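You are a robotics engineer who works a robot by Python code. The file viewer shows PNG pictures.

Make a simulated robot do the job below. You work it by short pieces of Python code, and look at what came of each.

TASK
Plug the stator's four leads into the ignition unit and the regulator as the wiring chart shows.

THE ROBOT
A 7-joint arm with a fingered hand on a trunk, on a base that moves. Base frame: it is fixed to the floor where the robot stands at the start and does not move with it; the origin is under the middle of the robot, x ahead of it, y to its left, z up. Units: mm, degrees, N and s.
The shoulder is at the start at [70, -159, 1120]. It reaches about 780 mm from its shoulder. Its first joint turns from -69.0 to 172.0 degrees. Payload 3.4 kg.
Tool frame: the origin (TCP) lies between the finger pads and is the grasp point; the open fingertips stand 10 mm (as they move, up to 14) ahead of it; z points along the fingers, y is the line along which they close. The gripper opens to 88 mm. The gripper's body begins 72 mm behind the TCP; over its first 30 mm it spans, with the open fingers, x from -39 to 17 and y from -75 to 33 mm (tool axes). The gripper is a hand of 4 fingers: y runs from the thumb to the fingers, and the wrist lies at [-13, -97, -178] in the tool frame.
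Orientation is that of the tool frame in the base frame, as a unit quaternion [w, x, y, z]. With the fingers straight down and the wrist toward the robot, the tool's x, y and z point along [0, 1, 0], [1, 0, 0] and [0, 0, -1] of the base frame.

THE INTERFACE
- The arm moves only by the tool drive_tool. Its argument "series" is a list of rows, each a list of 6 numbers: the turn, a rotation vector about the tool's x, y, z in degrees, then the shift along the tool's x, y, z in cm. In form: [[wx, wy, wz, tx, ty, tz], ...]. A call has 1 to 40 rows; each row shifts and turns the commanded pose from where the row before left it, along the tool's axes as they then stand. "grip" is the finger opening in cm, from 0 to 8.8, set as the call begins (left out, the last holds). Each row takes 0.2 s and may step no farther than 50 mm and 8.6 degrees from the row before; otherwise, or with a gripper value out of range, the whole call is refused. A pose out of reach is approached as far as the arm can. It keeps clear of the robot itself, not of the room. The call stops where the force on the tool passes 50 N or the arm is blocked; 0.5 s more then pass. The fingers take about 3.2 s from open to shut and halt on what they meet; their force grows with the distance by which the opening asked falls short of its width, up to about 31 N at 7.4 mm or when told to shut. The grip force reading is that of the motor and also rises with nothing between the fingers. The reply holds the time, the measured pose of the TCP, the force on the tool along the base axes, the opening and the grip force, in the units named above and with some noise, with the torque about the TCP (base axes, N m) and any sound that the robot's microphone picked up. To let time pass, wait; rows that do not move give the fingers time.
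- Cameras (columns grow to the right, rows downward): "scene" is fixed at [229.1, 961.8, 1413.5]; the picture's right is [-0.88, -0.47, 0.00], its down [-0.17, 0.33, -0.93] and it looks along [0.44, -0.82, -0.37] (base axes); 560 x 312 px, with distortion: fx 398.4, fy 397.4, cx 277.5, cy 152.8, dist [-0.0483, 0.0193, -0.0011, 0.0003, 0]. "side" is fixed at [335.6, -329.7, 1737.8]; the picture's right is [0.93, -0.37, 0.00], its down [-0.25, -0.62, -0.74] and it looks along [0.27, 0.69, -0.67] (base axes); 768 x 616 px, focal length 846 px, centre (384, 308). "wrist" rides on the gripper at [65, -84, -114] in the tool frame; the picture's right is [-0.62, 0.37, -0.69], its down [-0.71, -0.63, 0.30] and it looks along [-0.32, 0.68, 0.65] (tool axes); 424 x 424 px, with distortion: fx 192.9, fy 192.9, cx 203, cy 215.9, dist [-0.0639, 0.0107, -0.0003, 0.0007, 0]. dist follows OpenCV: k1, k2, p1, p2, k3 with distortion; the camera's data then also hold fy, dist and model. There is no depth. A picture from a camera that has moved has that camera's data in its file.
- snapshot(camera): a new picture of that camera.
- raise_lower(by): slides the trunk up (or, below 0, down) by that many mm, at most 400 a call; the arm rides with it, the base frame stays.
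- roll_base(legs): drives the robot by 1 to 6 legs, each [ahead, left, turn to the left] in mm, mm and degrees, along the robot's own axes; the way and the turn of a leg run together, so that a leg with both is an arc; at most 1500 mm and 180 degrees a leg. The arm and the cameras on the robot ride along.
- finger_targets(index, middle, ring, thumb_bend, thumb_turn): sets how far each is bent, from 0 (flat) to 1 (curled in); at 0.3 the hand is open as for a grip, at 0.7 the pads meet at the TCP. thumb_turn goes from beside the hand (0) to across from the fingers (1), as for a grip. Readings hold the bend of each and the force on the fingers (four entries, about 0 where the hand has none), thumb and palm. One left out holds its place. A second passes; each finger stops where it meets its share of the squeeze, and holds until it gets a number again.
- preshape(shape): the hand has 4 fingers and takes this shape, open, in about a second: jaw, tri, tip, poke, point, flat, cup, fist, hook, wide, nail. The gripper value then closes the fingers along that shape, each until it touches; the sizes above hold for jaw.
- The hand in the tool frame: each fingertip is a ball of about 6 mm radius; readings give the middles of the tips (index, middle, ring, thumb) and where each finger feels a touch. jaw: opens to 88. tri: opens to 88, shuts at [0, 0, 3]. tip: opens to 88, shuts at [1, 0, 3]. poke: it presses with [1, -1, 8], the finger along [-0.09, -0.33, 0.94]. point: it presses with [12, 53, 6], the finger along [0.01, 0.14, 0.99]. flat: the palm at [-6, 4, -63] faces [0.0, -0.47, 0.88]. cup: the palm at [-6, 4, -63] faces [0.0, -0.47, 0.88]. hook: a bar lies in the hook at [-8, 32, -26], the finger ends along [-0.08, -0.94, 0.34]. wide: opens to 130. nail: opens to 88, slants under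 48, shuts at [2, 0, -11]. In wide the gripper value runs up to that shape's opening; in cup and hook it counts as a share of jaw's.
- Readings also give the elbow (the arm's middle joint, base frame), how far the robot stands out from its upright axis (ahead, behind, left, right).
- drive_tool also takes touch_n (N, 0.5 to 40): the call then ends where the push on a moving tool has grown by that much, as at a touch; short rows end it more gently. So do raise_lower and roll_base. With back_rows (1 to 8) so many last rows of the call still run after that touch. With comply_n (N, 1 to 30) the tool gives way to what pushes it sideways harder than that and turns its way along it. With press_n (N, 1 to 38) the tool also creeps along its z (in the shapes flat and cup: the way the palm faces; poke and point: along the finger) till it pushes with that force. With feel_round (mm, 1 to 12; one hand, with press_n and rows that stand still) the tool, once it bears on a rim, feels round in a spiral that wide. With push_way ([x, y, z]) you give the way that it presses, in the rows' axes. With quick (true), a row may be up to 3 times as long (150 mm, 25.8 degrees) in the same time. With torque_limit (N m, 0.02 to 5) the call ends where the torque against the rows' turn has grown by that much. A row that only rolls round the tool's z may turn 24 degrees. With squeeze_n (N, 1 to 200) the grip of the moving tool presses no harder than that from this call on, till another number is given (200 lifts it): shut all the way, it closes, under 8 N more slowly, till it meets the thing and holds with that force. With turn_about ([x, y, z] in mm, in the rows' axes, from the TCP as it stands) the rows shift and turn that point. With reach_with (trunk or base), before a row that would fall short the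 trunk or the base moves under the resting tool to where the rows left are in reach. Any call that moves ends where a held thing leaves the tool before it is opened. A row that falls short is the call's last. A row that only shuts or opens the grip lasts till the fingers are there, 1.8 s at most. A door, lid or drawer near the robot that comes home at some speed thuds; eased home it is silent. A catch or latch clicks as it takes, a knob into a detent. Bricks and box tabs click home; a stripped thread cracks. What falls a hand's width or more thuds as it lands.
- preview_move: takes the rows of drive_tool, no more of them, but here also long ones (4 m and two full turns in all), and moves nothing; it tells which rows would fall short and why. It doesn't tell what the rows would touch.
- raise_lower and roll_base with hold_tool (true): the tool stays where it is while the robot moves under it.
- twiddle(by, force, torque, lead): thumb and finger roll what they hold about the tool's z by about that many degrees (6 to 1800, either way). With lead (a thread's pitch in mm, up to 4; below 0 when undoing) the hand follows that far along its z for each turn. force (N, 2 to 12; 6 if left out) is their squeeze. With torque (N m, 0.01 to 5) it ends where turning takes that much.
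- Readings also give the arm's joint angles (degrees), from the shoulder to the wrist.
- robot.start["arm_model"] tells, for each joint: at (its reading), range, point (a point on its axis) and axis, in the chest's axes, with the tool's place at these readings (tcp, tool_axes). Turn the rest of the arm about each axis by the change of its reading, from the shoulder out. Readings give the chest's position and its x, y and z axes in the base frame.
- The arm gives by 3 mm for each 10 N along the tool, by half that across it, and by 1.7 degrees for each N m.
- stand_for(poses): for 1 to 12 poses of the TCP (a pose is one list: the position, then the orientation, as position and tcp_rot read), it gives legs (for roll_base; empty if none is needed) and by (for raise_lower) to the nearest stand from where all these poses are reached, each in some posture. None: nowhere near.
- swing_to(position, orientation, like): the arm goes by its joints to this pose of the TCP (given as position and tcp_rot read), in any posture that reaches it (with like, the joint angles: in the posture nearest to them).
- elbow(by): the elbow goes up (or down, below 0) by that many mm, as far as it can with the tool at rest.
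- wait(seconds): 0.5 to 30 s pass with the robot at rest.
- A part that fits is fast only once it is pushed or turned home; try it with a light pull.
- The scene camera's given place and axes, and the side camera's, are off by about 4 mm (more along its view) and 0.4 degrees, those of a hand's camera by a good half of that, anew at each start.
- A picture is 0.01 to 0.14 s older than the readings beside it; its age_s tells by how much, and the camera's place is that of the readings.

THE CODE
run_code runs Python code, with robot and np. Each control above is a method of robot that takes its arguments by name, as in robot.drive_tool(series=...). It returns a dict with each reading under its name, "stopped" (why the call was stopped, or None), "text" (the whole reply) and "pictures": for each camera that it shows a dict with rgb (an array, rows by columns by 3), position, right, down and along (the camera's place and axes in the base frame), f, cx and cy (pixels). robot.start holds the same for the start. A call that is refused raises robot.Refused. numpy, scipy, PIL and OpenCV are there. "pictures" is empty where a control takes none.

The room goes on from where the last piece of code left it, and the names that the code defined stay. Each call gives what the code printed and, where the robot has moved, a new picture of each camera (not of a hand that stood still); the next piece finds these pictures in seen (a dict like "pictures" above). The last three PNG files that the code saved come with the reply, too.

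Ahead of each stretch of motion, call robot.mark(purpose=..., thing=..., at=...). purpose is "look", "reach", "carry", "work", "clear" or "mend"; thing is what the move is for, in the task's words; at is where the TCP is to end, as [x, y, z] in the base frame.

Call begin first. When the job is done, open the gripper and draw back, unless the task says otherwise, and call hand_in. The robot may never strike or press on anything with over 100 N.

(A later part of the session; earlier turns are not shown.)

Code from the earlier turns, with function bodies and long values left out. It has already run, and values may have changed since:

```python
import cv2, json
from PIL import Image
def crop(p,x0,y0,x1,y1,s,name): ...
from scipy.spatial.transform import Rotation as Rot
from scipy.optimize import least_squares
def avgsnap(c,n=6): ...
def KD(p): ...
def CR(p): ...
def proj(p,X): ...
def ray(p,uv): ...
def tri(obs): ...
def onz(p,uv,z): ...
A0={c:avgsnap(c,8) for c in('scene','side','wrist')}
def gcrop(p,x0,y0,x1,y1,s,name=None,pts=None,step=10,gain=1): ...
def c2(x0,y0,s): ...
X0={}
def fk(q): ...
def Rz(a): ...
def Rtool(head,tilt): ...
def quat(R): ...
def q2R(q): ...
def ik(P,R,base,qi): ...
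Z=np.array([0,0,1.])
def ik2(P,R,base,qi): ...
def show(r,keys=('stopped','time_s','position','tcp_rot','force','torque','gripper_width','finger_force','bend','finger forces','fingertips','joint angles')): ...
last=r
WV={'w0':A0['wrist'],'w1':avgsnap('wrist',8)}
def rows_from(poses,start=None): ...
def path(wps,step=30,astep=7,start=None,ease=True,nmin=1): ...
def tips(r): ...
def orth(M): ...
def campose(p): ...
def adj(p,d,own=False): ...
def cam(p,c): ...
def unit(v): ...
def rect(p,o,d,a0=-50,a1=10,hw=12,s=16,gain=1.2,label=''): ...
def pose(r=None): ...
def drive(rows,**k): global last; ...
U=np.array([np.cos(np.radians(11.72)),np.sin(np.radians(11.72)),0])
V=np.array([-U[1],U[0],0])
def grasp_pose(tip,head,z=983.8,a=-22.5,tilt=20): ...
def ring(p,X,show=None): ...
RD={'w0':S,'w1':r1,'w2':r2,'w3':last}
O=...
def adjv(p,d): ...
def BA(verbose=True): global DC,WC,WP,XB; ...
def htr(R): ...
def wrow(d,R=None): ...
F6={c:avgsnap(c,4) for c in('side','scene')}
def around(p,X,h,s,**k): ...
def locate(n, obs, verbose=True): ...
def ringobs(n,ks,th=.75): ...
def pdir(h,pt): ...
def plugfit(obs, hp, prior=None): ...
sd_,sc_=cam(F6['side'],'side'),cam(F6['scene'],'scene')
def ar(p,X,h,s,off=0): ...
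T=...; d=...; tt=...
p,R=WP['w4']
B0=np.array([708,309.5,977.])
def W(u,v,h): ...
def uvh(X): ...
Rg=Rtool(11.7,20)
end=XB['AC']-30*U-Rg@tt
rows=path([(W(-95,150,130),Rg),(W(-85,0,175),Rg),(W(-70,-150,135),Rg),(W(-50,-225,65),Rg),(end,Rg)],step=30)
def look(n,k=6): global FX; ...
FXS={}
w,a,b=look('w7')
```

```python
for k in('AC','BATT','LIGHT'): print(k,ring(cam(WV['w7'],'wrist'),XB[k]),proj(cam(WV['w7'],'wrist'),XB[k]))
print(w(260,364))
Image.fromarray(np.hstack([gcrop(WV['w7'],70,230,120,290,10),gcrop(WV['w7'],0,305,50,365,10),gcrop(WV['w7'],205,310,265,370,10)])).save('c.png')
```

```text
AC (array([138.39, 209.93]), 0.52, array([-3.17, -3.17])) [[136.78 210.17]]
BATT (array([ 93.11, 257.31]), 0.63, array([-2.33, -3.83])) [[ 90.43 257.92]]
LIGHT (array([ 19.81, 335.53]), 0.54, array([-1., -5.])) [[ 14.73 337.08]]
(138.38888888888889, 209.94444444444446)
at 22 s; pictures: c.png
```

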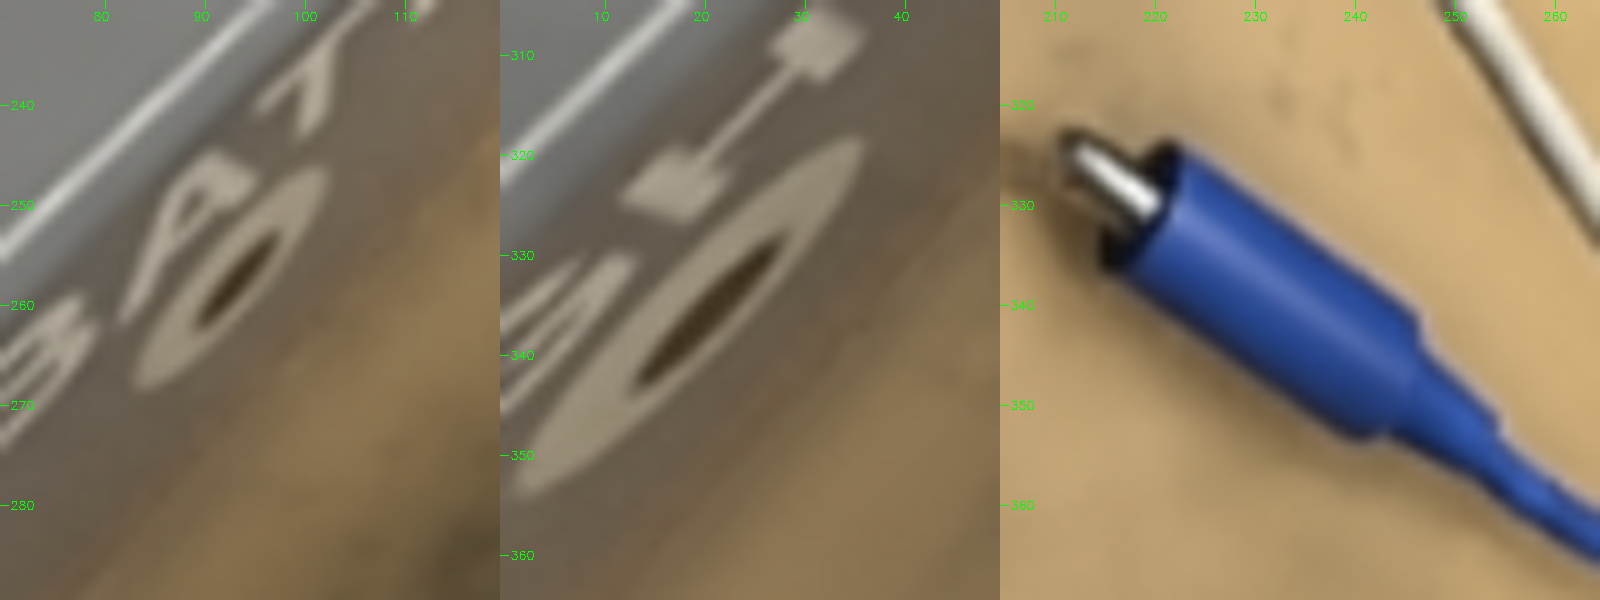

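```python
for n in('w4','w5','w6'):
    for k in('PULSE','KILL','CHARGE'): O.append((k,n,ring(cam(WV[n],'wrist'),XB[k])[0],.35))
O+=[('AC','w7',w(260,364),.3),('BATT','w7',c2(70,230,10)(237,280),.3),('LIGHT','w7',c2(0,305,10)(212,310),.5),('rg_botFR','w7',w(333,380),1.5)]
BA()
print({k:uvh(XB[k]) for k in('AC','LIGHT','CHARGE','PULSE')})
sd_,sc_=adj(dict(A0['side'],rgb=FX['side']['rgb']),DC['side']),adj(dict(A0['scene'],rgb=FX['scene']['rgb']),DC['scene'])
T,d,tt,dt=plugfit([(WC['w7'],0,w(523,596),.3,.5),(WC['w7'],-6.7,w(592,640),.3,.5),(sd_,-44,a(213,458),.5,4),(sc_,0,b(988,376),.5,.7),(sc_,-43,b(1160,386),.7,2)],WP['w7'],prior=([1.7,-.4,3.6],.6))
print('tip',uvh(T),'socket',uvh(XB['AC']))
Image.fromarray(np.vstack([rect(p,T,d,a0=-55,a1=35,hw=10,s=12,gain=1.4) for p in(WC['w7'],sd_,sc_)])).save('a.png')
```

```text
scene rms 0.21 []
side rms 0.15 []
w0 rms 0.21 []
w1 rms 0.22 []
w2 rms 0.22 []
w3 rms 0.19 []
w4 rms 0.08 []
w5 rms 0.08 []
w6 rms 0.08 []
w7 rms 0.18 []
tip w2 [ 0.1  -0.06]
tip scene [-0.62  0.19]
tip scene [-0.   -0.38]
tip side [0.34 0.54]
tip side [0.07 0.05]
{'side': array([ 0.21,  1.16, -5.12, -0.1 , -0.11, -0.12]), 'scene': array([-3.89, -2.73, -4.84, -0.04,  0.06, -0.51]), 'wrist': array([-0.7 ,  2.2 ,  0.29, -0.18, -0.01, -0.04])} [0.62 0.52 1.05 0.08 0.1  0.09]
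AC [ 788.39   83.14 1010.31] [0.6  0.85 1.09]
BATT [ 778.66  130.21 1010.28] [0.57 0.79 1.09]
B_tail [639.25  90.47 982.07] [1.3  1.58 2.32]
B_tip [681.82  96.25 982.4 ] [0.7  0.95 1.26]
CHARGE [ 711.84  455.79 1010.3 ] [0.54 0.72 1.07]
KILL [ 702.19  502.85 1010.26] [0.56 0.71 1.08]
LIGHT [ 768.96  177.23 1010.3 ] [0.57 0.75 1.1 ]
PULSE [ 692.46  550.01 1010.3 ] [0.59 0.68 1.08]
R_tail [663.03 196.96 982.79] [1.28 1.63 2.1 ]
R_tip [703.91 210.73 982.29] [0.66 0.91 1.2 ]
W_tail [542.43 506.86 982.98] [1.15 1.54 1.61]
W_tip [585.11 514.38 982.47] [0.57 0.76 1.14]
Y_tail [584.43 458.98 982.39] [0.71 1.11 1.33]
Y_tip [627.1  462.41 982.52] [0.61 0.81 1.13]
w4 [561.95 509.92 984.77] [ 10.49 -20.3    0.01]
w5 [562.05 509.37 984.7 ] [ 10.5  -20.29  -0.1 ]
w6 [ 562.56  506.63 1018.03] [ 10.56 -20.26  -0.18]
w7 [ 735.63   73.9  1010.81] [ 11.49 -19.77   0.05]
{'AC': array([  32.74, -237.97,   33.31]), 'LIGHT': array([  32.82, -141.89,   33.3 ]), 'CHARGE': array([ 33.47, 142.46,  33.3 ]), 'PULSE': array([ 33.64, 238.65,  33.3 ])}
tip [ 758.13   79.57 1007.47] head,pitch [12.85 -1.77] sd [0.29 0.57 0.92 0.96 2.14] 
 in tool: tip [20.68 -1.07 10.99] dir [0.93, -0.023, 0.367] axis at pinch [ 1.78 -0.59  3.53] a -20.3 res [ 0.  -0.7 -0.2  0.6 -0.1  1.1  0.7  0.4  0.6 -0.1  0.1 -0.3 -0.2  0.  -0.1]
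tip [   2.38 -235.32   30.47] socket [  32.74 -237.97   33.31]
at 22 s; pictures: a.png
```

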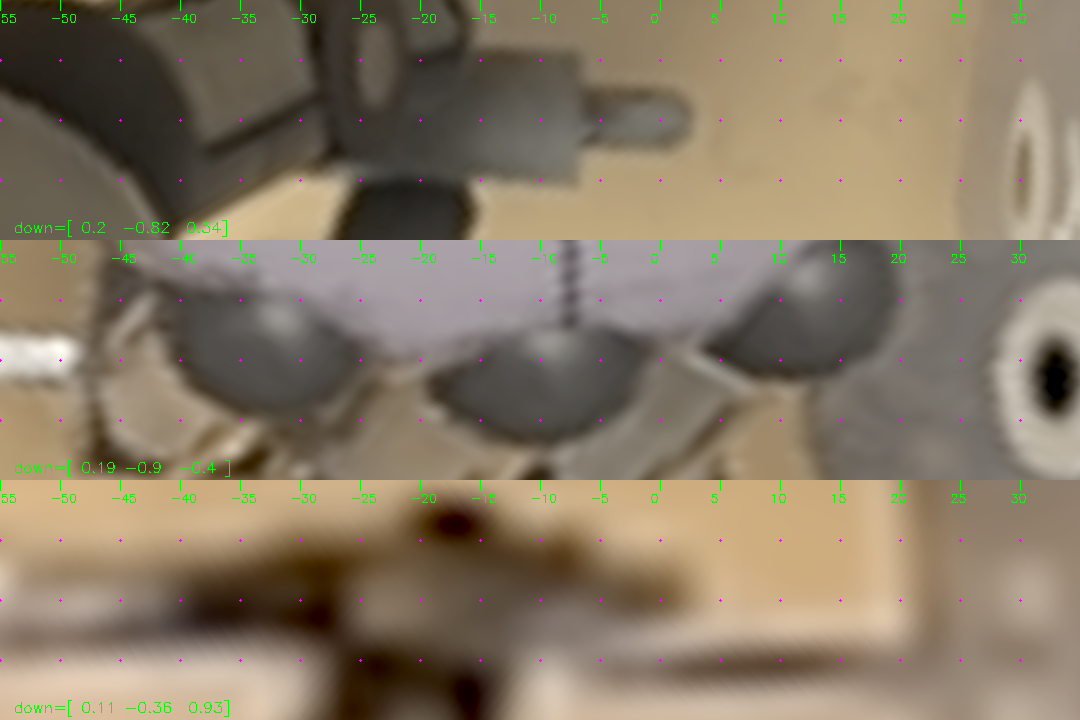

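```python
HS=11.62;U=pdir(HS,0);V=np.array([-U[1],U[0],0])
def aim(sock,gap,n,tt,dt,frac=1.):
    p,R=WP[n];d=R@dt;ax=np.cross(d,U);R2=Rot.from_rotvec(ax*frac).as_matrix()@R
    return XB[sock]-gap*U-R2@tt,R2
p2,R2=aim('AC',7,'w7',tt,dt,.7)
robot.mark(purpose='work',thing="the white lead's plug, into the regulator's AC socket",at=(p2+13.7*U).tolist())
def tipnow(sock):
    p,R=pose();e=np.array([U,V,Z])@(p+R@tt-XB[sock]);F=np.array([U,V,Z])@np.array(last.get('mean force',last['force']));print('  pin depth %.1f (9 = home), off v %.1f h %.1f; force uvh'%(e[0]+2.3,e[1],e[2]),F)
drive(path([(p2,R2)],step=7,start=WP['w7']));tipnow('AC')
drive([wrow(1.0*U)]*15,touch_n=5);tipnow('AC');print(last['text'][-300:])
w,a,b=look('w8')
```

```text
stopped=None; time_s=23.1; position=[759.0, 74.1, 1015.2]; tcp_rot=[-0.02, 0.979, 0.09, 0.181]; force=[0.2, -0.1, -0.9]; torque=[0.03, 0.01, 0.01]; gripper_width=4.7; finger_force=9.4; bend=[0.67, 1.0, 1.0, 0.68, 1.0]; finger forces=[7.6, 0.0, 0.0, 0.0, 8.3, 0.0]; fingertips=[[2.0, 7.3, 3.2], [-6.7, -1.9, -48.4], [-20.3, -3.3, -55.6], [0.8, -10.4, 3.1]]; joint angles=[124.3, 57.4, 37.1, 51.3, -97.9, -60.0, 94.6]
  extra {'touch': [[1.4, 5.3, 5.1], None, None, [0.0, -6.2, 4.0]], "joints allow a turn about the tool's z of": [20.0, -60.0]}
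  campose [ 759.    74.1 1015.2] head/tilt/roll [ 10.43 -20.98   0.4 ]
  pin depth -5.0 (9 = home), off v -2.3 h 2.0; force uvh [ 0.18 -0.14 -0.9 ]
stopped=stopped in row 15: the held thing left the tool; the commanded pose is now the measured one; time_s=26.3; position=[770.8, 78.7, 1014.5]; tcp_rot=[-0.019, 0.979, 0.09, 0.181]; force=[-1.2, -0.8, 1.2]; torque=[0.0, 0.01, 0.01]; gripper_width=0.0; finger_force=6.0; bend=[0.67, 0.94, 0.96, 0.7, 1.0]; finger forces=[0.0, 0.0, 0.0, 0.0, 0.0, 0.0]; fingertips=[[1.3, 5.0, 3.6], [-6.9, -3.1, -40.8], [-20.7, -5.7, -48.3], [-1.7, -5.7, 3.9]]; joint angles=[119.5, 53.5, 38.7, 44.4, -94.0, -59.0, 91.9]
  extra {"joints allow a turn about the tool's z of": [10.0, -60.0], 'stopped in row 15': 'the held thing left the tool; the commanded pose is now the measured one'}
  campose [ 770.8   78.7 1014.5] head/tilt/roll [ 10.45 -20.97   0.28]
  pin depth 7.4 (9 = home), off v -0.2 h 1.3; force uvh [-1.34 -0.54  1.2 ]
bot x, y, heading: [78.6, 533.8, 12.4]
stands out: [619.0, 253.0, 252.0, 624.0]
chest position: [80.1, 530.2, 1119.6]
chest axes: [[0.9772, 0.2124, -0.0004], [-0.2123, 0.9772, 0.0018], [0.0008, -0.0016, 1.0]]
stopped in row 15: the held thing left the tool; the commanded pose is now the measured one
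at 27 s; pictures: scene, wrist, side, a.png, b.png
```

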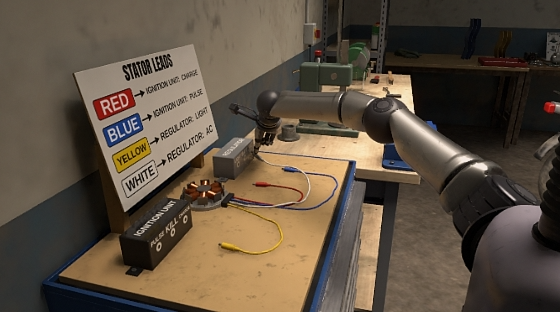

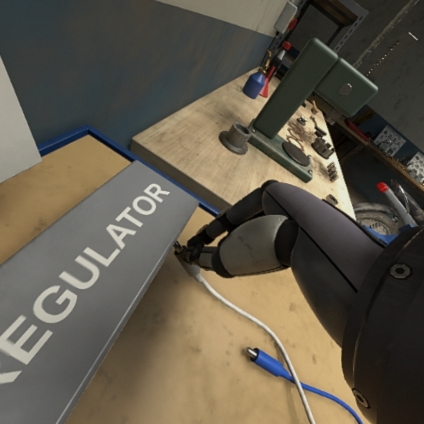

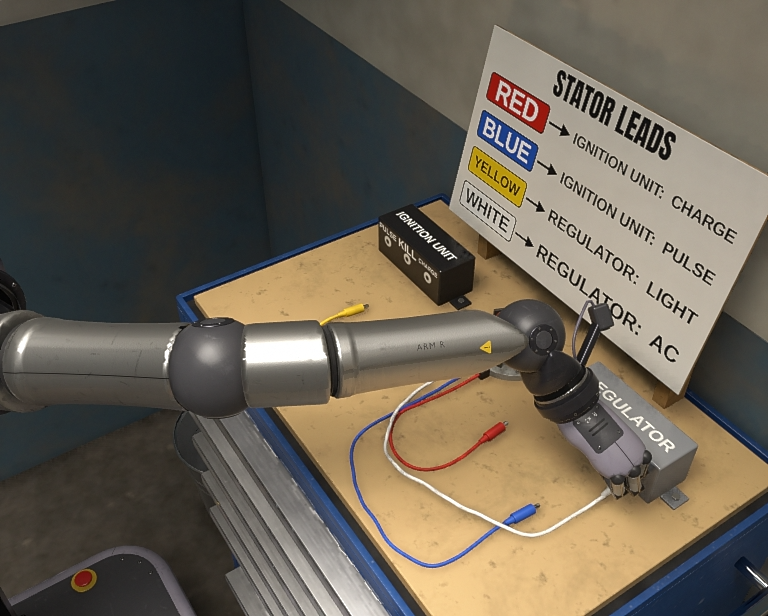

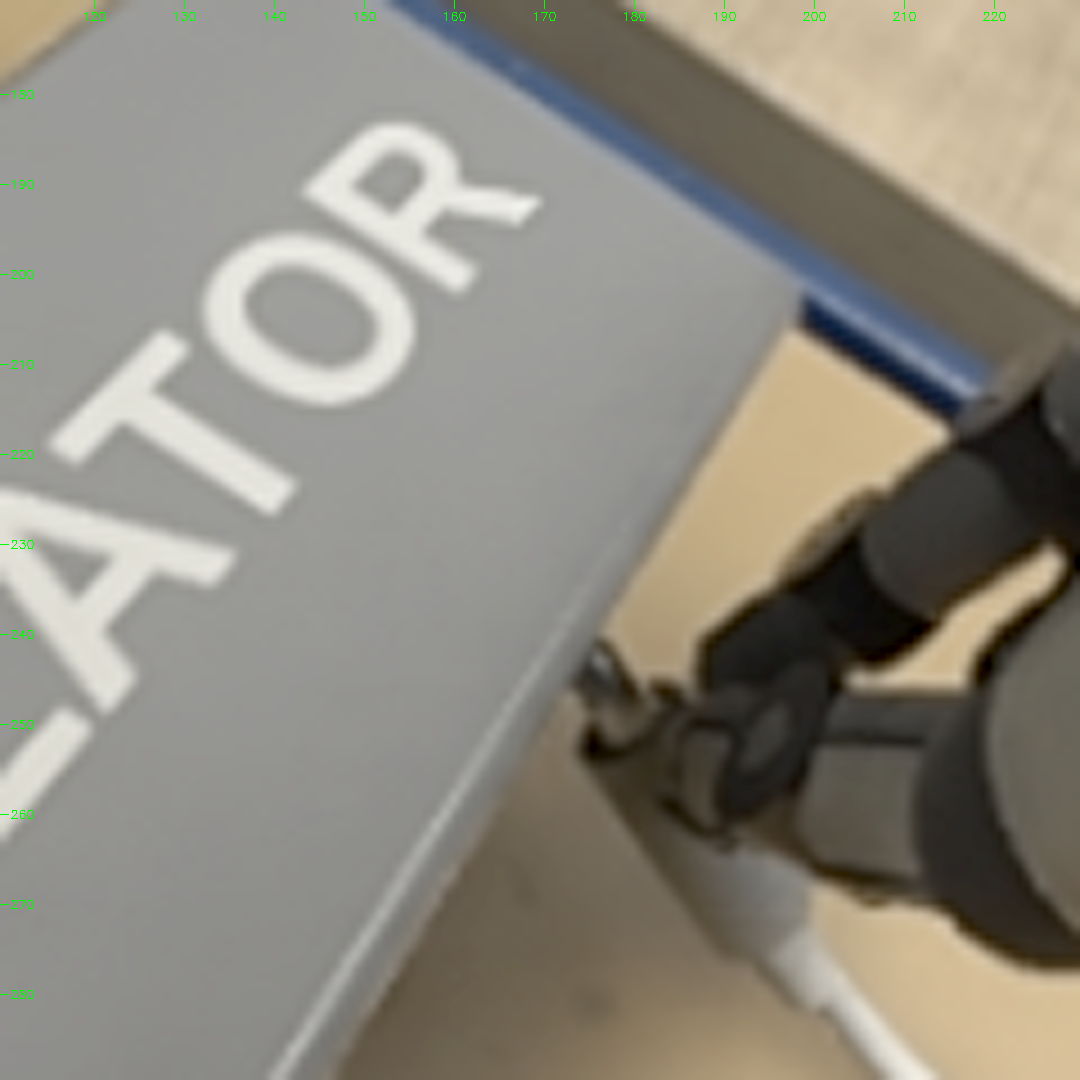

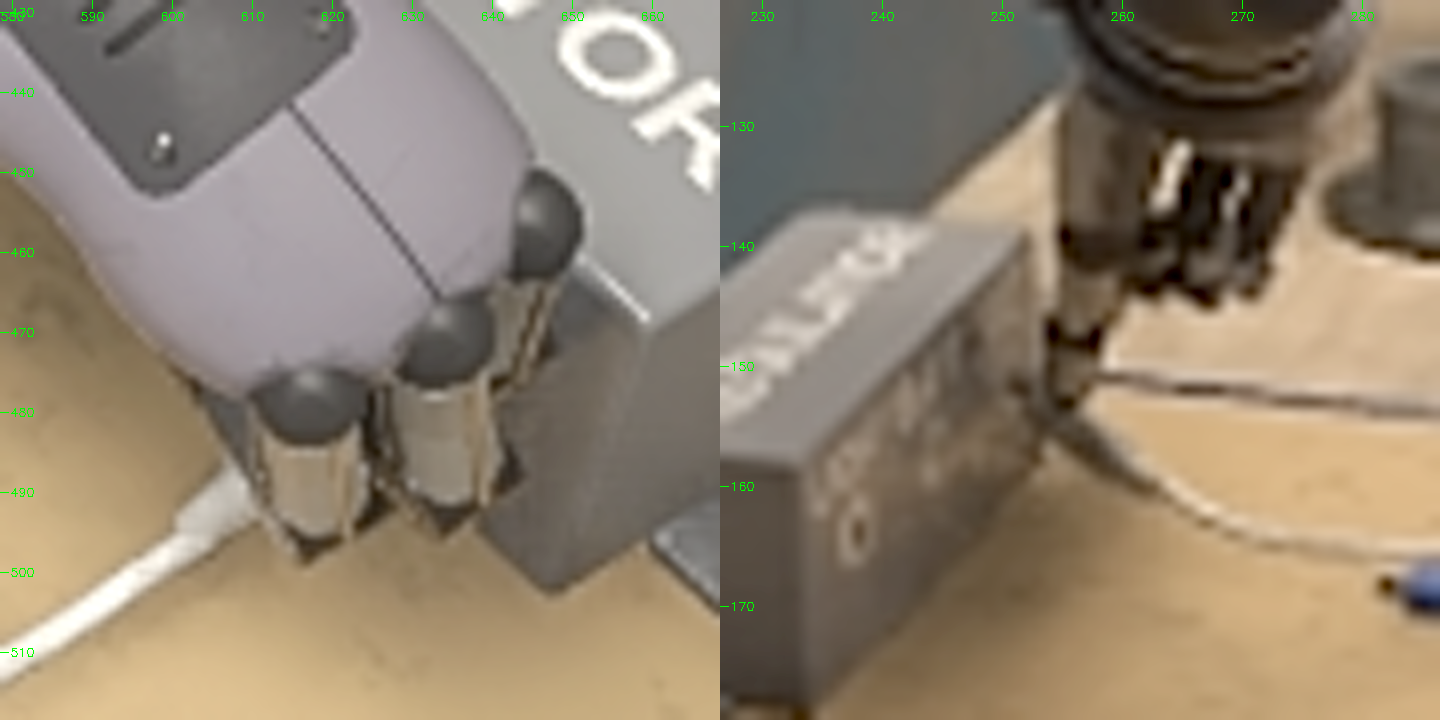

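```python
def fixed(c,k=6): return cam(avgsnap(c,k),c)
w,a,b=look('w8',8)
# top face of the regulator, as seen before and now
def plane(p,h,u0,u1,v0,v1,s=4):
    uu,vv=np.meshgrid(np.arange(u1,u0,-1/s),np.arange(v1,v0,-1/s),indexing='ij')
    uv=proj(p,(B0+uu[...,None]*U+vv[...,None]*V+h*Z).reshape(-1,3)).reshape(*uu.shape,2).astype(np.float32)
    return cv2.remap(p['rgb'],uv[...,0],uv[...,1],cv2.INTER_CUBIC)
locate('w8',[])
Image.fromarray(np.vstack([plane(p,60.3,25,100,-275,-110,5) for p in(WC['side'],WC['w7'],WC['w8'])])).save('c.png')
T,d,_,_=plugfit([(WC['w8'],0,w(597,663),.4,.6),(WC['w8'],-43,w(828,996),.4,1),(FX['side'],-43,a(180,536),.4,1),(FX['scene'],0,b(1022,390),.7,1),(FX['scene'],-43,b(1155,487),.7,2)],WP['w8'])
print(uvh(T),uvh(T-43*d),uvh(XB['AC']),uvh(pose()[0]))
```

```text
w8 [ 771.53   78.82 1014.08] [ 10.49 -21.03   0.21] res []
tip [ 786.01   81.81 1007.5 ] head,pitch [ 3.5  28.44] sd [0.54 1.15 1.69 1.81 2.21] 
 in tool: tip [11.44 -0.26 11.45] dir [0.986, 0.107, -0.132] axis at pinch [ 3.39 -1.13 12.52] a -8.2 res [ 0.   0.1  0.   0.2  0.1 -0.5 -0.2  0.2 -0.4 -0.5 -0.2  0.9]
[  30.55 -238.74   30.5 ] [  -6.88 -233.4    10.02] [  33.15 -237.91   33.31] [  15.03 -238.72   37.5 ]
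at 27 s; pictures: a.png, b.png, c.png
```

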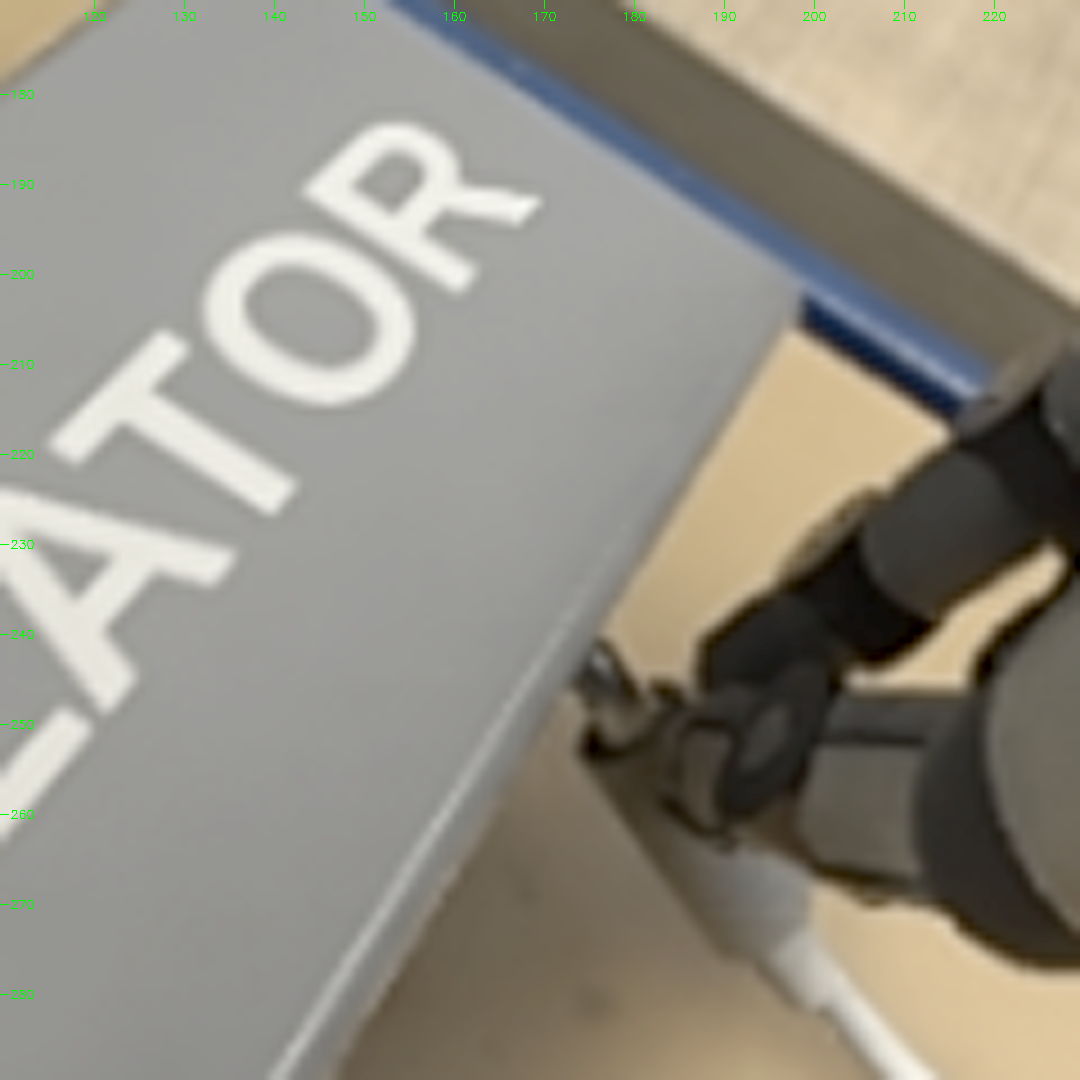

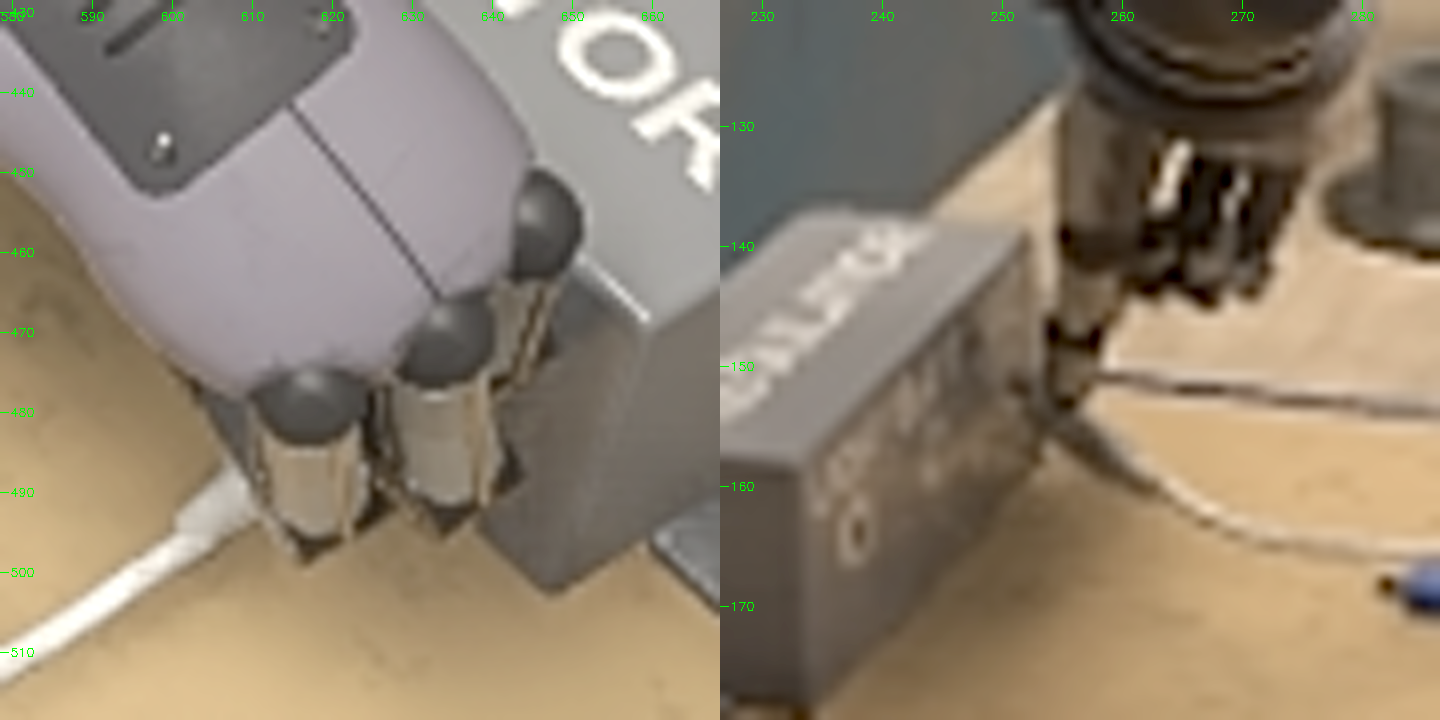

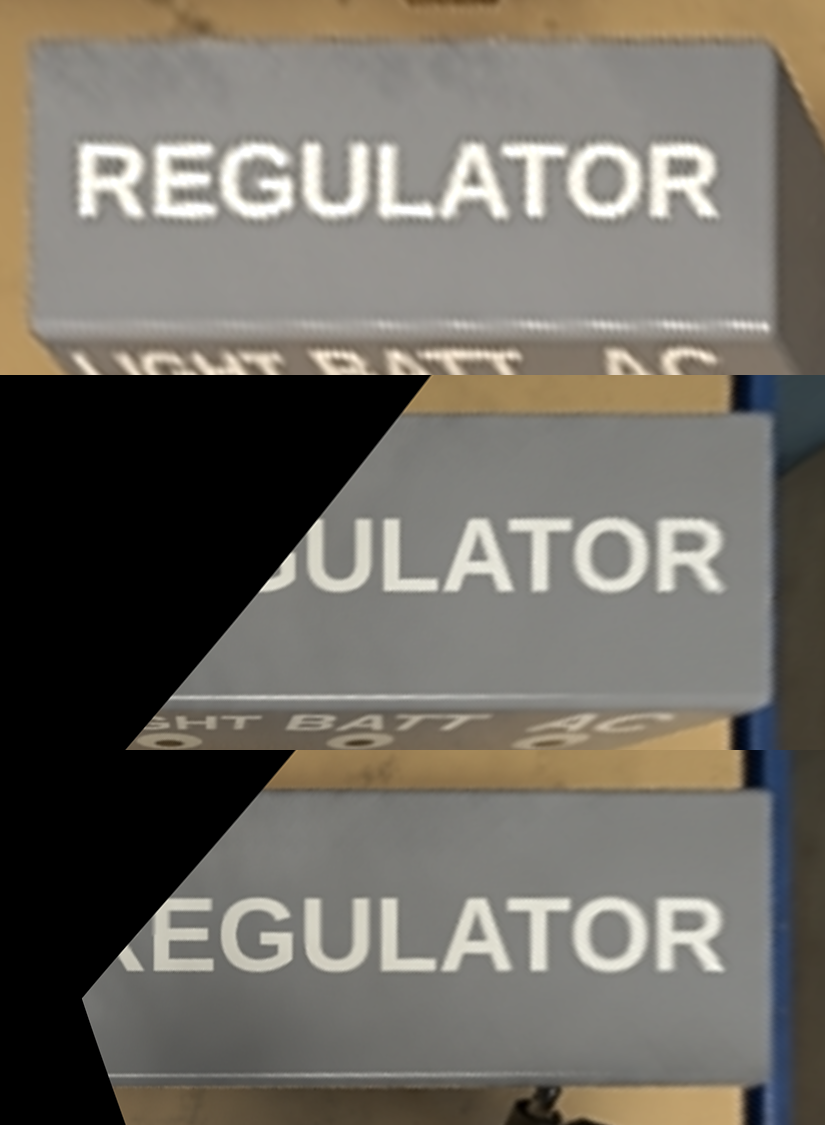

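```python
TG2=[('Wre',T-29*d,3.5,30),('AC',XB['AC']-20*U,11.6,2),('R',XB['R_tip']-29*pdir(19,0),19,1),('CH',XB['CHARGE']-20*U,11.6,1),('Y',XB['Y_tip']-29*U,5,1),('LI',XB['LIGHT']-20*U,11.6,1),('B',XB['B_tip']-29*U,7.5,1),('PU',XB['PULSE']-20*U,11.6,1)]
for base in [(79,530,12.3,1120),(79,530,12.3,1180),(105,460,12.3,1120),(115,420,12.3,1120),(110,440,20,1120)]:
    print(base,'dist to cart rim',(np.array([397,577,0])-np.array([base[0],base[1],0]))@U)
    for n,p,h,t in TG2:
        q,e,pts=ik2(p,Rtool(h,t),base,np.array([125,45,50,90,-110,-80,140.]));print(' ',n,q.round(),round(e,1))
print(last['trunk travel left (down, up)'])
for n in('w2','w5','w6','w7','w8'):
    p,R=WP[n];print(n,proj(WC[n],np.array(RD[n]['fingertips'])[[0,3]]@R.T+p).round(1).tolist())
ims=[]
for n in('w4','w7','w8'):
    p,R=WP[n];pts=list(np.array(RD[n]['fingertips'])[[0,3]])+[t for t in RD[n].get('touch',[]) if t]
    ims.append(gcrop(WV[n],165,220,215,295,10,gain=1.8,pts=proj(WC[n],np.array(pts)@R.T+p)))
Image.fromarray(np.hstack(ims)).save('a.png')
```

```text
(79, 530, 12.3, 1120) dist to cart rim 320.94932287691785
  Wre [ 130.   56.   22.   60. -100.  -51.  118.] 0.0
  AC [103.  38.  37.  12. -77. -71.  66.] 18.1
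  R [ 136.   58.   31.   84. -102.  -81.  103.] 0.0
  CH [129.  10.  25.  69. -62. -83. 120.] 0.0
  Y [139.  12.  25.  95. -60. -80. 141.] 0.0
  LI [120.  37.  25.  44. -78. -75.  87.] 0.0
  B [ 136.   68.   33.   74. -108.  -84.   97.] 0.0
  PU [124.   1.  34.  60. -61. -92. 126.] 0.1
(79, 530, 12.3, 1180) dist to cart rim 320.94932287691785
  Wre [ 120.   57.   25.   60. -105.  -47.  125.] 0.0
  AC [ 96.  38.  42.  12. -80. -67.  69.] 15.1
  R [ 130.   55.   26.   85. -102.  -72.  109.] 0.0
  CH [122.  12.  28.  70. -68. -80. 127.] 0.0
  Y [132.  11.  23.  96. -63. -74. 147.] 0.1
  LI [110.  43.  41.  46. -93. -75.  93.] 0.0
  B [ 130.   66.   28.   74. -106.  -75.  103.] 0.0
  PU [117.   3.  37.  62. -67. -88. 132.] 0.1
(105, 460, 12.3, 1120) dist to cart rim 309.5815820252124
  Wre [ 130.   65.   38.   81. -119.  -69.  129.] 0.0
  AC [121.  42.  30.  46. -85. -75.  87.] 0.0
  R [140.  51.  27.  96. -97. -83. 115.] 0.0
  CH [128.   4.  32.  68. -61. -89. 127.] 0.1
  Y [137.   4.  32.  93. -54. -84. 147.] 0.1
  LI [131.  33.  18.  64. -76. -75. 102.] 0.0
  B [ 140.   70.   34.   91. -110.  -93.  109.] 0.1
  PU [120.  -8.  40.  52. -61. -98. 130.] 0.1
(115, 420, 12.3, 1120) dist to cart rim 307.8433258265988
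  Wre [ 127.   66.   45.   88. -122.  -76.  134.] 0.0
  AC [127.  40.  24.  57. -82. -75.  96.] 0.0
  R [140.  45.  27.  99. -92. -82. 121.] 0.0
  CH [125.  -0.  36.  63. -60. -92. 129.] 0.1
  Y [136.  -1.  35.  88. -51. -86. 149.] 0.1
  LI [133.  29.  18.  70. -74. -76. 108.] 0.0
  B [ 148.   61.   22.   97. -101.  -89.  117.] 0.1
  PU [ 115.  -14.   42.   41.  -62. -103.  129.] 0.2
(110, 440, 20, 1120) dist to cart rim 308.7124539259056
  Wre [ 132.   82.   47.   88. -130.  -80.  126.] 0.0
  AC [134.  54.  23.  59. -91. -78.  93.] 0.0
  R [ 143.   68.   32.  102. -108.  -95.  116.] 0.1
  CH [133.   9.  25.  75. -58. -86. 130.] 0.0
  Y [142.   6.  25.  98. -50. -81. 149.] 0.1
  LI [140.  43.  14.  74. -82. -78. 107.] 0.0
  B [ 131.   88.   55.   98. -124. -107.  105.] 0.1
  PU [125.  -2.  33.  60. -55. -95. 133.] 0.1
[-743.0, 97.0]
w2 [[201.3, 232.7], [180.2, 271.5]]
w5 [[193.2, 239.8], [189.1, 259.6]]
w6 [[193.6, 242.1], [184.7, 257.6]]
w7 [[193.6, 242.1], [185.9, 257.3]]
w8 [[192.7, 244.8], [189.4, 257.2]]
at 27 s; pictures: a.png
```

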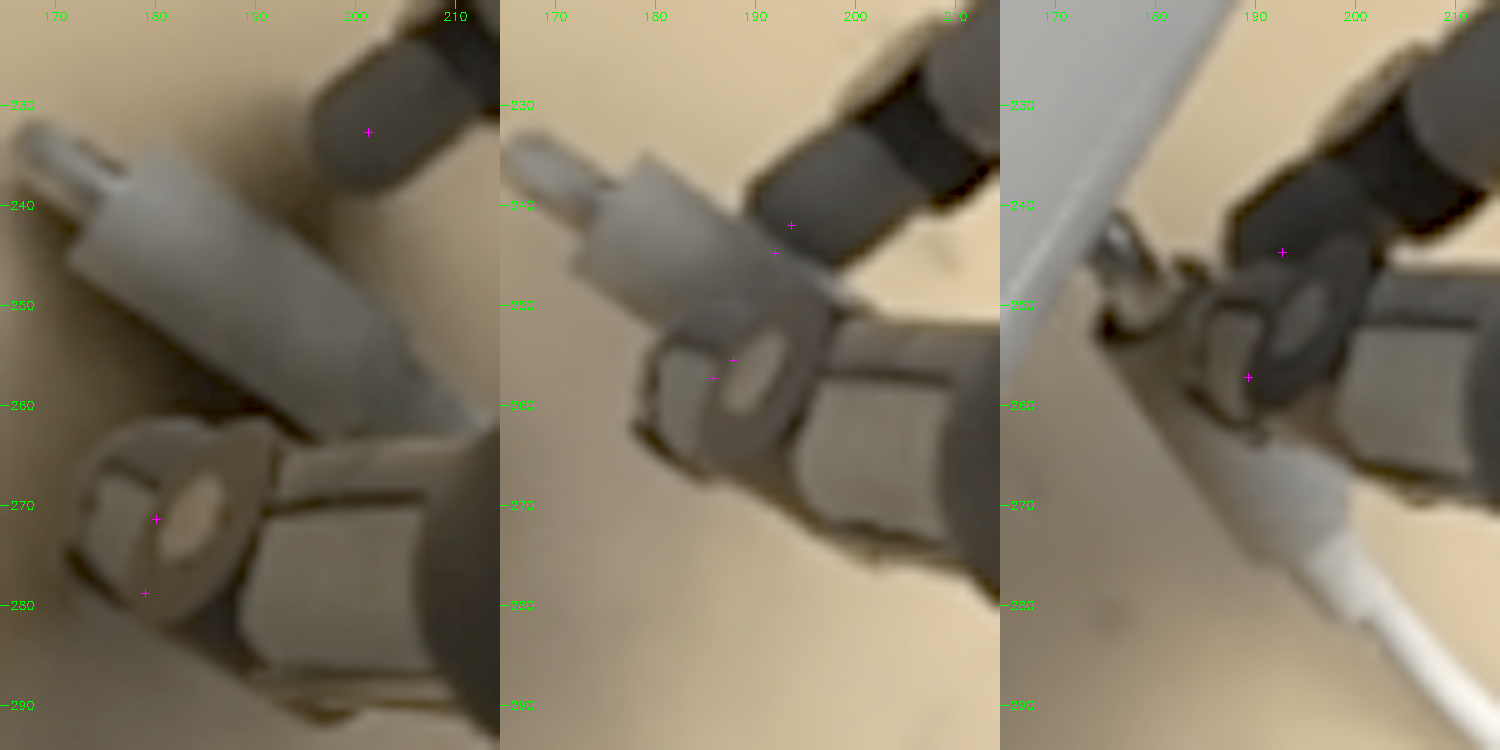

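```python
p,R=WP['w8'];up=p+28*Z-22*U
robot.mark(purpose='mend',thing="the white lead's plug, which slipped from the pinch",at=up.tolist())
drive(path([(p+8*Z-3*U,R),(up,Rtool(4,28))],step=10,astep=3,start=WP['w8']))
last=robot.roll_base(legs=[[5,-80,0]],hold_tool=True);show(last);print(last['robot x, y, heading'])
last=robot.preshape(shape='tri');show(last)
w,a,b=look('w9',8)
```

```text
stopped=None; time_s=28.2; position=[750.6, 74.1, 1040.1]; tcp_rot=[-0.008, 0.969, 0.035, 0.244]; force=[0.5, -0.1, 0.6]; torque=[0.03, -0.01, -0.02]; gripper_width=0.0; finger_force=2.5; bend=[0.71, 0.97, 0.99, 0.7, 1.0]; finger forces=[0.0, 0.0, 0.0, 0.1, 0.1, 0.1]; fingertips=[[3.2, 0.8, 1.8], [-6.8, -2.9, -45.1], [-20.7, -4.7, -50.8], [-4.6, -1.2, 1.6]]; joint angles=[133.3, 60.7, 32.8, 60.7, -105.4, -62.0, 108.8]
  extra {"joints allow a turn about the tool's z of": [30.0, -60.0]}
  campose [ 750.6   74.1 1040.1] head/tilt/roll [  4.16 -28.26  -0.1 ]
stopped=None; time_s=30.4; position=[749.8, 77.5, 1042.9]; tcp_rot=[-0.008, 0.969, 0.035, 0.243]; force=[0.5, -0.1, 1.1]; torque=[0.0, 0.01, 0.04]; gripper_width=0.0; finger_force=3.3; bend=[0.71, 0.97, 0.99, 0.73, 1.0]; finger forces=[0.0, 0.0, 0.0, 0.2, 0.1, 0.0]; fingertips=[[5.2, 0.0, 3.1], [-6.8, -2.9, -45.1], [-20.7, -4.7, -50.8], [-5.5, -1.6, 0.6]]; joint angles=[141.1, 62.0, 31.3, 80.5, -112.1, -72.2, 123.3]
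[104.7, 459.0, 12.5]
stopped=None; time_s=31.3; position=[749.9, 77.3, 1042.7]; tcp_rot=[-0.008, 0.969, 0.035, 0.243]; force=[0.0, 0.3, -0.2]; torque=[-0.01, 0.0, -0.04]; gripper_width=79.6; finger_force=0.1; bend=[0.3, 0.36, 0.95, 0.34, 0.99]; finger forces=[0.1, 0.0, 0.1, 0.1, 0.1, 0.1]; fingertips=[[9.4, 49.8, 2.1], [-8.0, 42.0, 2.8], [-20.9, -6.0, -47.5], [-1.6, -49.1, 1.9]]; joint angles=[141.1, 62.0, 31.3, 80.4, -112.0, -72.1, 123.2]
at 43 s; pictures: scene, wrist, side, a.png, b.png
```

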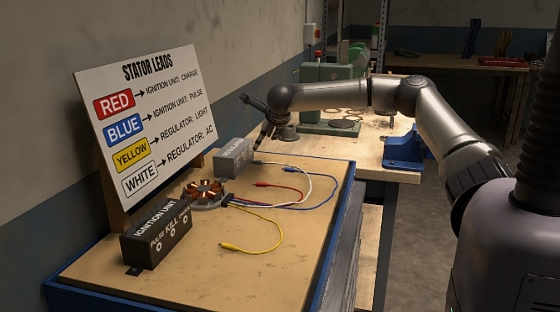

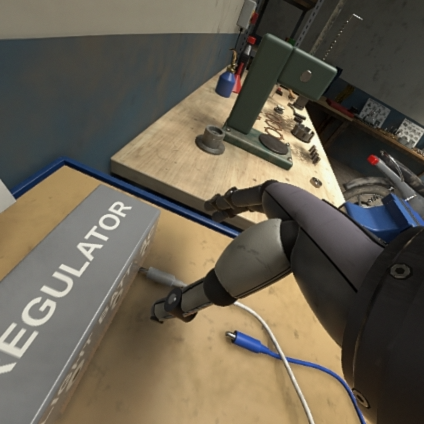

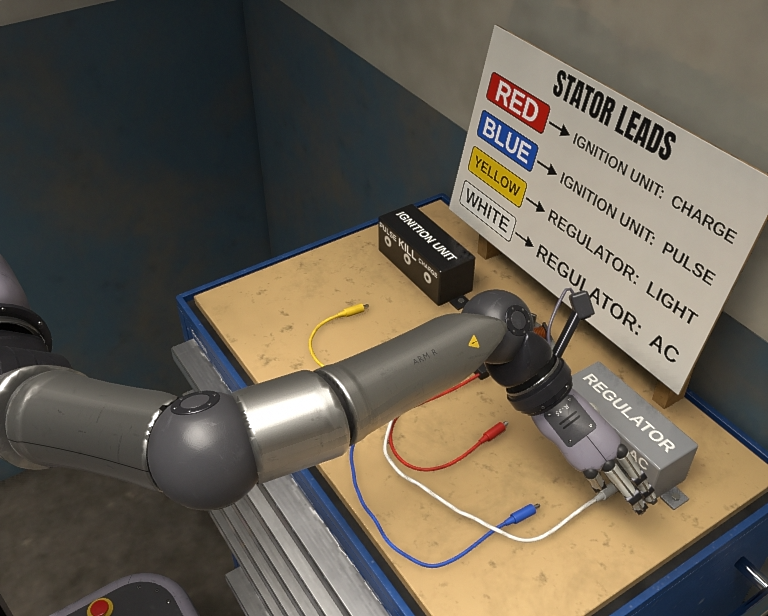

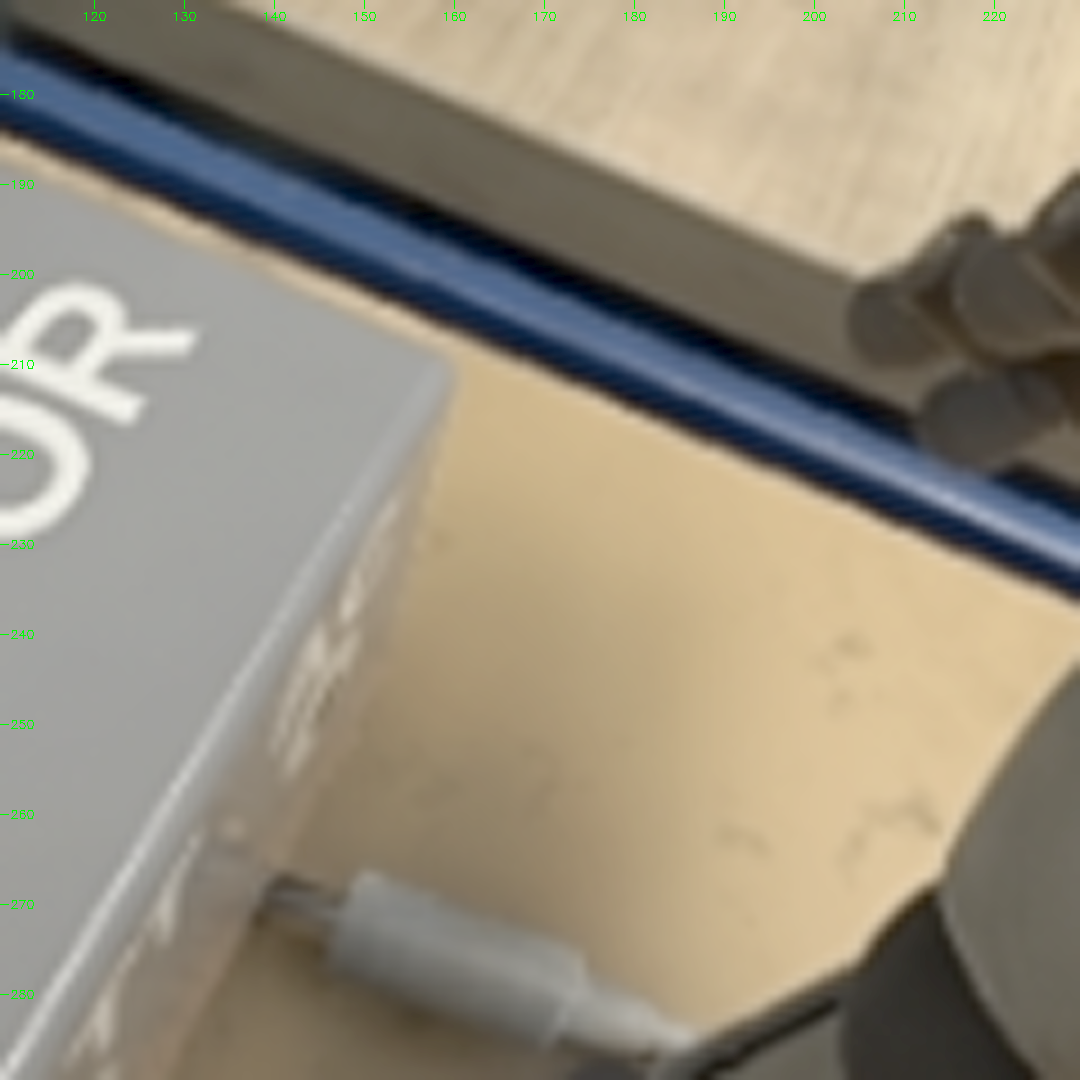

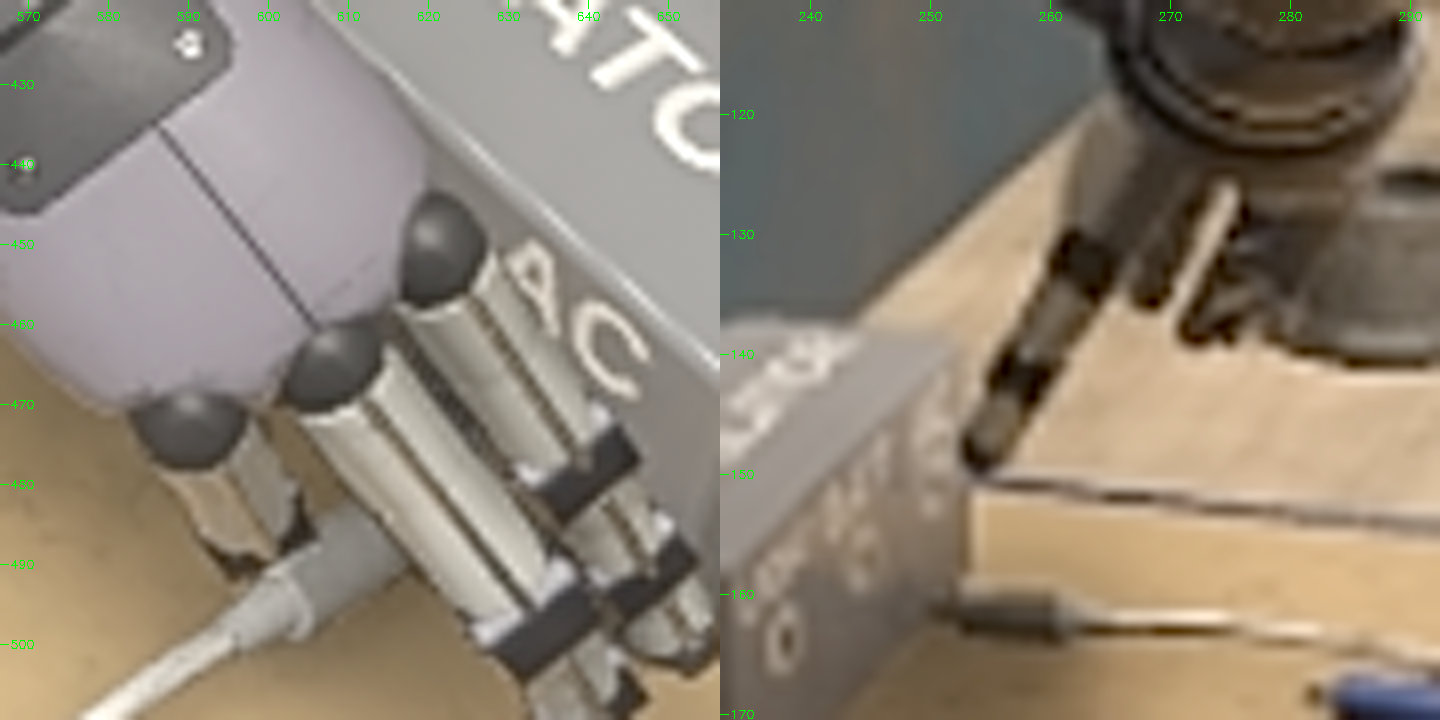

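```python
# landmarks on the top faces, matched against a flattened reference
HT=61.1
def topobs(n,ref,vs,hh=HT,c=None):
    c=c or cam(WV[n],'wrist');s=6;out=[]
    for v in vs:
        u=64.;t=plane(ref,hh,u-11,u+11,v-10,v+10,s).mean(2).astype(np.float32);im=plane(c,hh,u-16,u+16,v-15,v+15,s).mean(2).astype(np.float32)
        if (t==0).any() or (im==0).mean()>.02: continue
        m=cv2.matchTemplate(im,t,cv2.TM_CCOEFF_NORMED);_,mx,_,(i,j)=cv2.minMaxLoc(m)
        if mx>.75: out.append((W(u,v,hh),proj(c,W(u-(j/s-5),v-(i/s-5),hh))[0],.35))
    return out
RV=[-246,-226,-206,-186,-166,-146,-134]
for n in('w7','w8','w9'):
    o=topobs(n,WC['side'],RV)
    for X,uv,sg in o:
        k='rt%d'%round(uvh(X)[1]);X0[k]=X;O.append((k,n,uv,sg))
        if not any(q[0]==k and q[1]=='side' for q in O): O.append((k,'side',proj(WC['side'],X)[0],.2))
EXTRA=[lambda X,ps:(lambda z:(z-z.mean())/.15)(np.array([v[2] for k,v in X.items() if k[:2] in('rt','it')])),
       lambda X,ps:((ps['w4'][0]+ps['w4'][1]@np.array([-6,-22.3,9.7]))[2]-(X['W_tip'][2]-5.5))/1.3]
BA()
print({k:uvh(XB[k]) for k in('AC','LIGHT','CHARGE','PULSE','rt-226','Y_tip')})
def refix(F): return {c:dict(WC[c],rgb=F[c]['rgb']) for c in F}
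FX=refix(FX)
T,d,_,_=plugfit([(WC['w9'],0,w(285,895),.4,.6),(WC['w9'],-6.7,w(345,915),.4,.6),(WC['w9'],-32.7,w(568,1000),.4,.6),(FX['side'],-43,a(232,635),.3,.7),(FX['side'],-32.7,a(290,603),.4,1),(FX['scene'],-6.7,b(962,612),.6,1),(FX['scene'],-32.7,b(1070,618),.6,1)],WP['w9'])
print(uvh(T),uvh(T-43*d))
Image.fromarray(np.vstack([rect(p,T,d,hw=10,gain=1.4) for p in(WC['w9'],FX['side'],FX['scene'])])).save('a.png')
```

```text
scene rms 0.21 []
side rms 0.14 []
w0 rms 0.21 []
w1 rms 0.2 []
w2 rms 0.22 []
w3 rms 0.2 []
w4 rms 0.08 []
w5 rms 0.08 []
w6 rms 0.07 []
w7 rms 0.15 []
w8 rms 0.04 []
w9 rms 0.07 []
tip w2 [ 0.38 -0.11]
tip scene [-0.62  0.07]
tip scene [ 0.01 -0.45]
tip side [0.26 0.19]
tip side [-0.04 -0.33]
{'side': array([-0.25,  0.86, -4.99, -0.05, -0.14, -0.1 ]), 'scene': array([-3.56, -2.64, -4.52, -0.02,  0.08, -0.47]), 'wrist': array([-1.  ,  2.33,  1.17, -0.18, -0.02, -0.02])} [0.61 0.51 0.97 0.08 0.09 0.08]
AC [ 788.55   83.06 1009.68] [0.54 0.74 1.  ]
BATT [ 778.8   130.09 1009.66] [0.53 0.7  1.  ]
B_tail [639.32  90.32 981.52] [1.29 1.53 2.29]
B_tip [681.95  96.13 981.81] [0.67 0.87 1.18]
CHARGE [ 711.85  455.58 1009.65] [0.53 0.69 0.98]
KILL [ 702.19  502.61 1009.62] [0.54 0.68 0.98]
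LIGHT [ 769.09  177.06 1009.67] [0.53 0.68 1.  ]
PULSE [ 692.46  549.71 1009.66] [0.57 0.66 0.99]
R_tail [663.08 196.79 982.24] [1.27 1.6  2.06]
R_tip [704.01 210.6  981.68] [0.64 0.85 1.12]
W_tail [542.41 506.49 982.38] [1.15 1.53 1.56]
W_tip [585.26 513.94 981.47] [0.57 0.73 1.  ]
Y_tail [584.54 458.7  981.75] [0.71 1.1  1.26]
Y_tip [627.17 462.16 981.89] [0.61 0.79 1.05]
w6 [ 562.58  506.66 1018.06] [ 10.56 -20.26  -0.18]
w7 [ 735.68   74.13 1010.86] [ 11.49 -19.77   0.05]
w8 [ 772.04   78.87 1014.07] [ 10.49 -21.03   0.21]
w9 [ 749.29   77.24 1042.24] [  4.19 -28.2   -0.1 ]
{'AC': array([  33.29, -238.03,   32.68]), 'LIGHT': array([  33.17, -142.03,   32.67]), 'CHARGE': array([ 33.19, 142.31,  32.65]), 'PULSE': array([ 33.16, 238.42,  32.66]), 'rt-226': array([  64.08, -226.18,   60.66]), 'Y_tip': array([-48.43, 165.81,   4.89])}
tip [784.57  89.65 979.4 ] head,pitch [12.86 -3.71] sd [0.37 0.69 1.58 1.14 2.43] 
 in tool: tip [ 2.12 -9.92 72.41] dir [0.839, -0.151, 0.523] axis at pinch [-29.67  -4.19  52.6 ] a -37.9 res [-0.3 -0.4  0.2  0.2 -0.9  1.3 -0.2 -0.9  0.9 -1.   0.6 -0.5  0.3 -0.3  0.3 -0.1]
[  30.72 -230.76    2.4 ] [ -12.18 -231.69    5.18]
at 43 s; pictures: a.png
```

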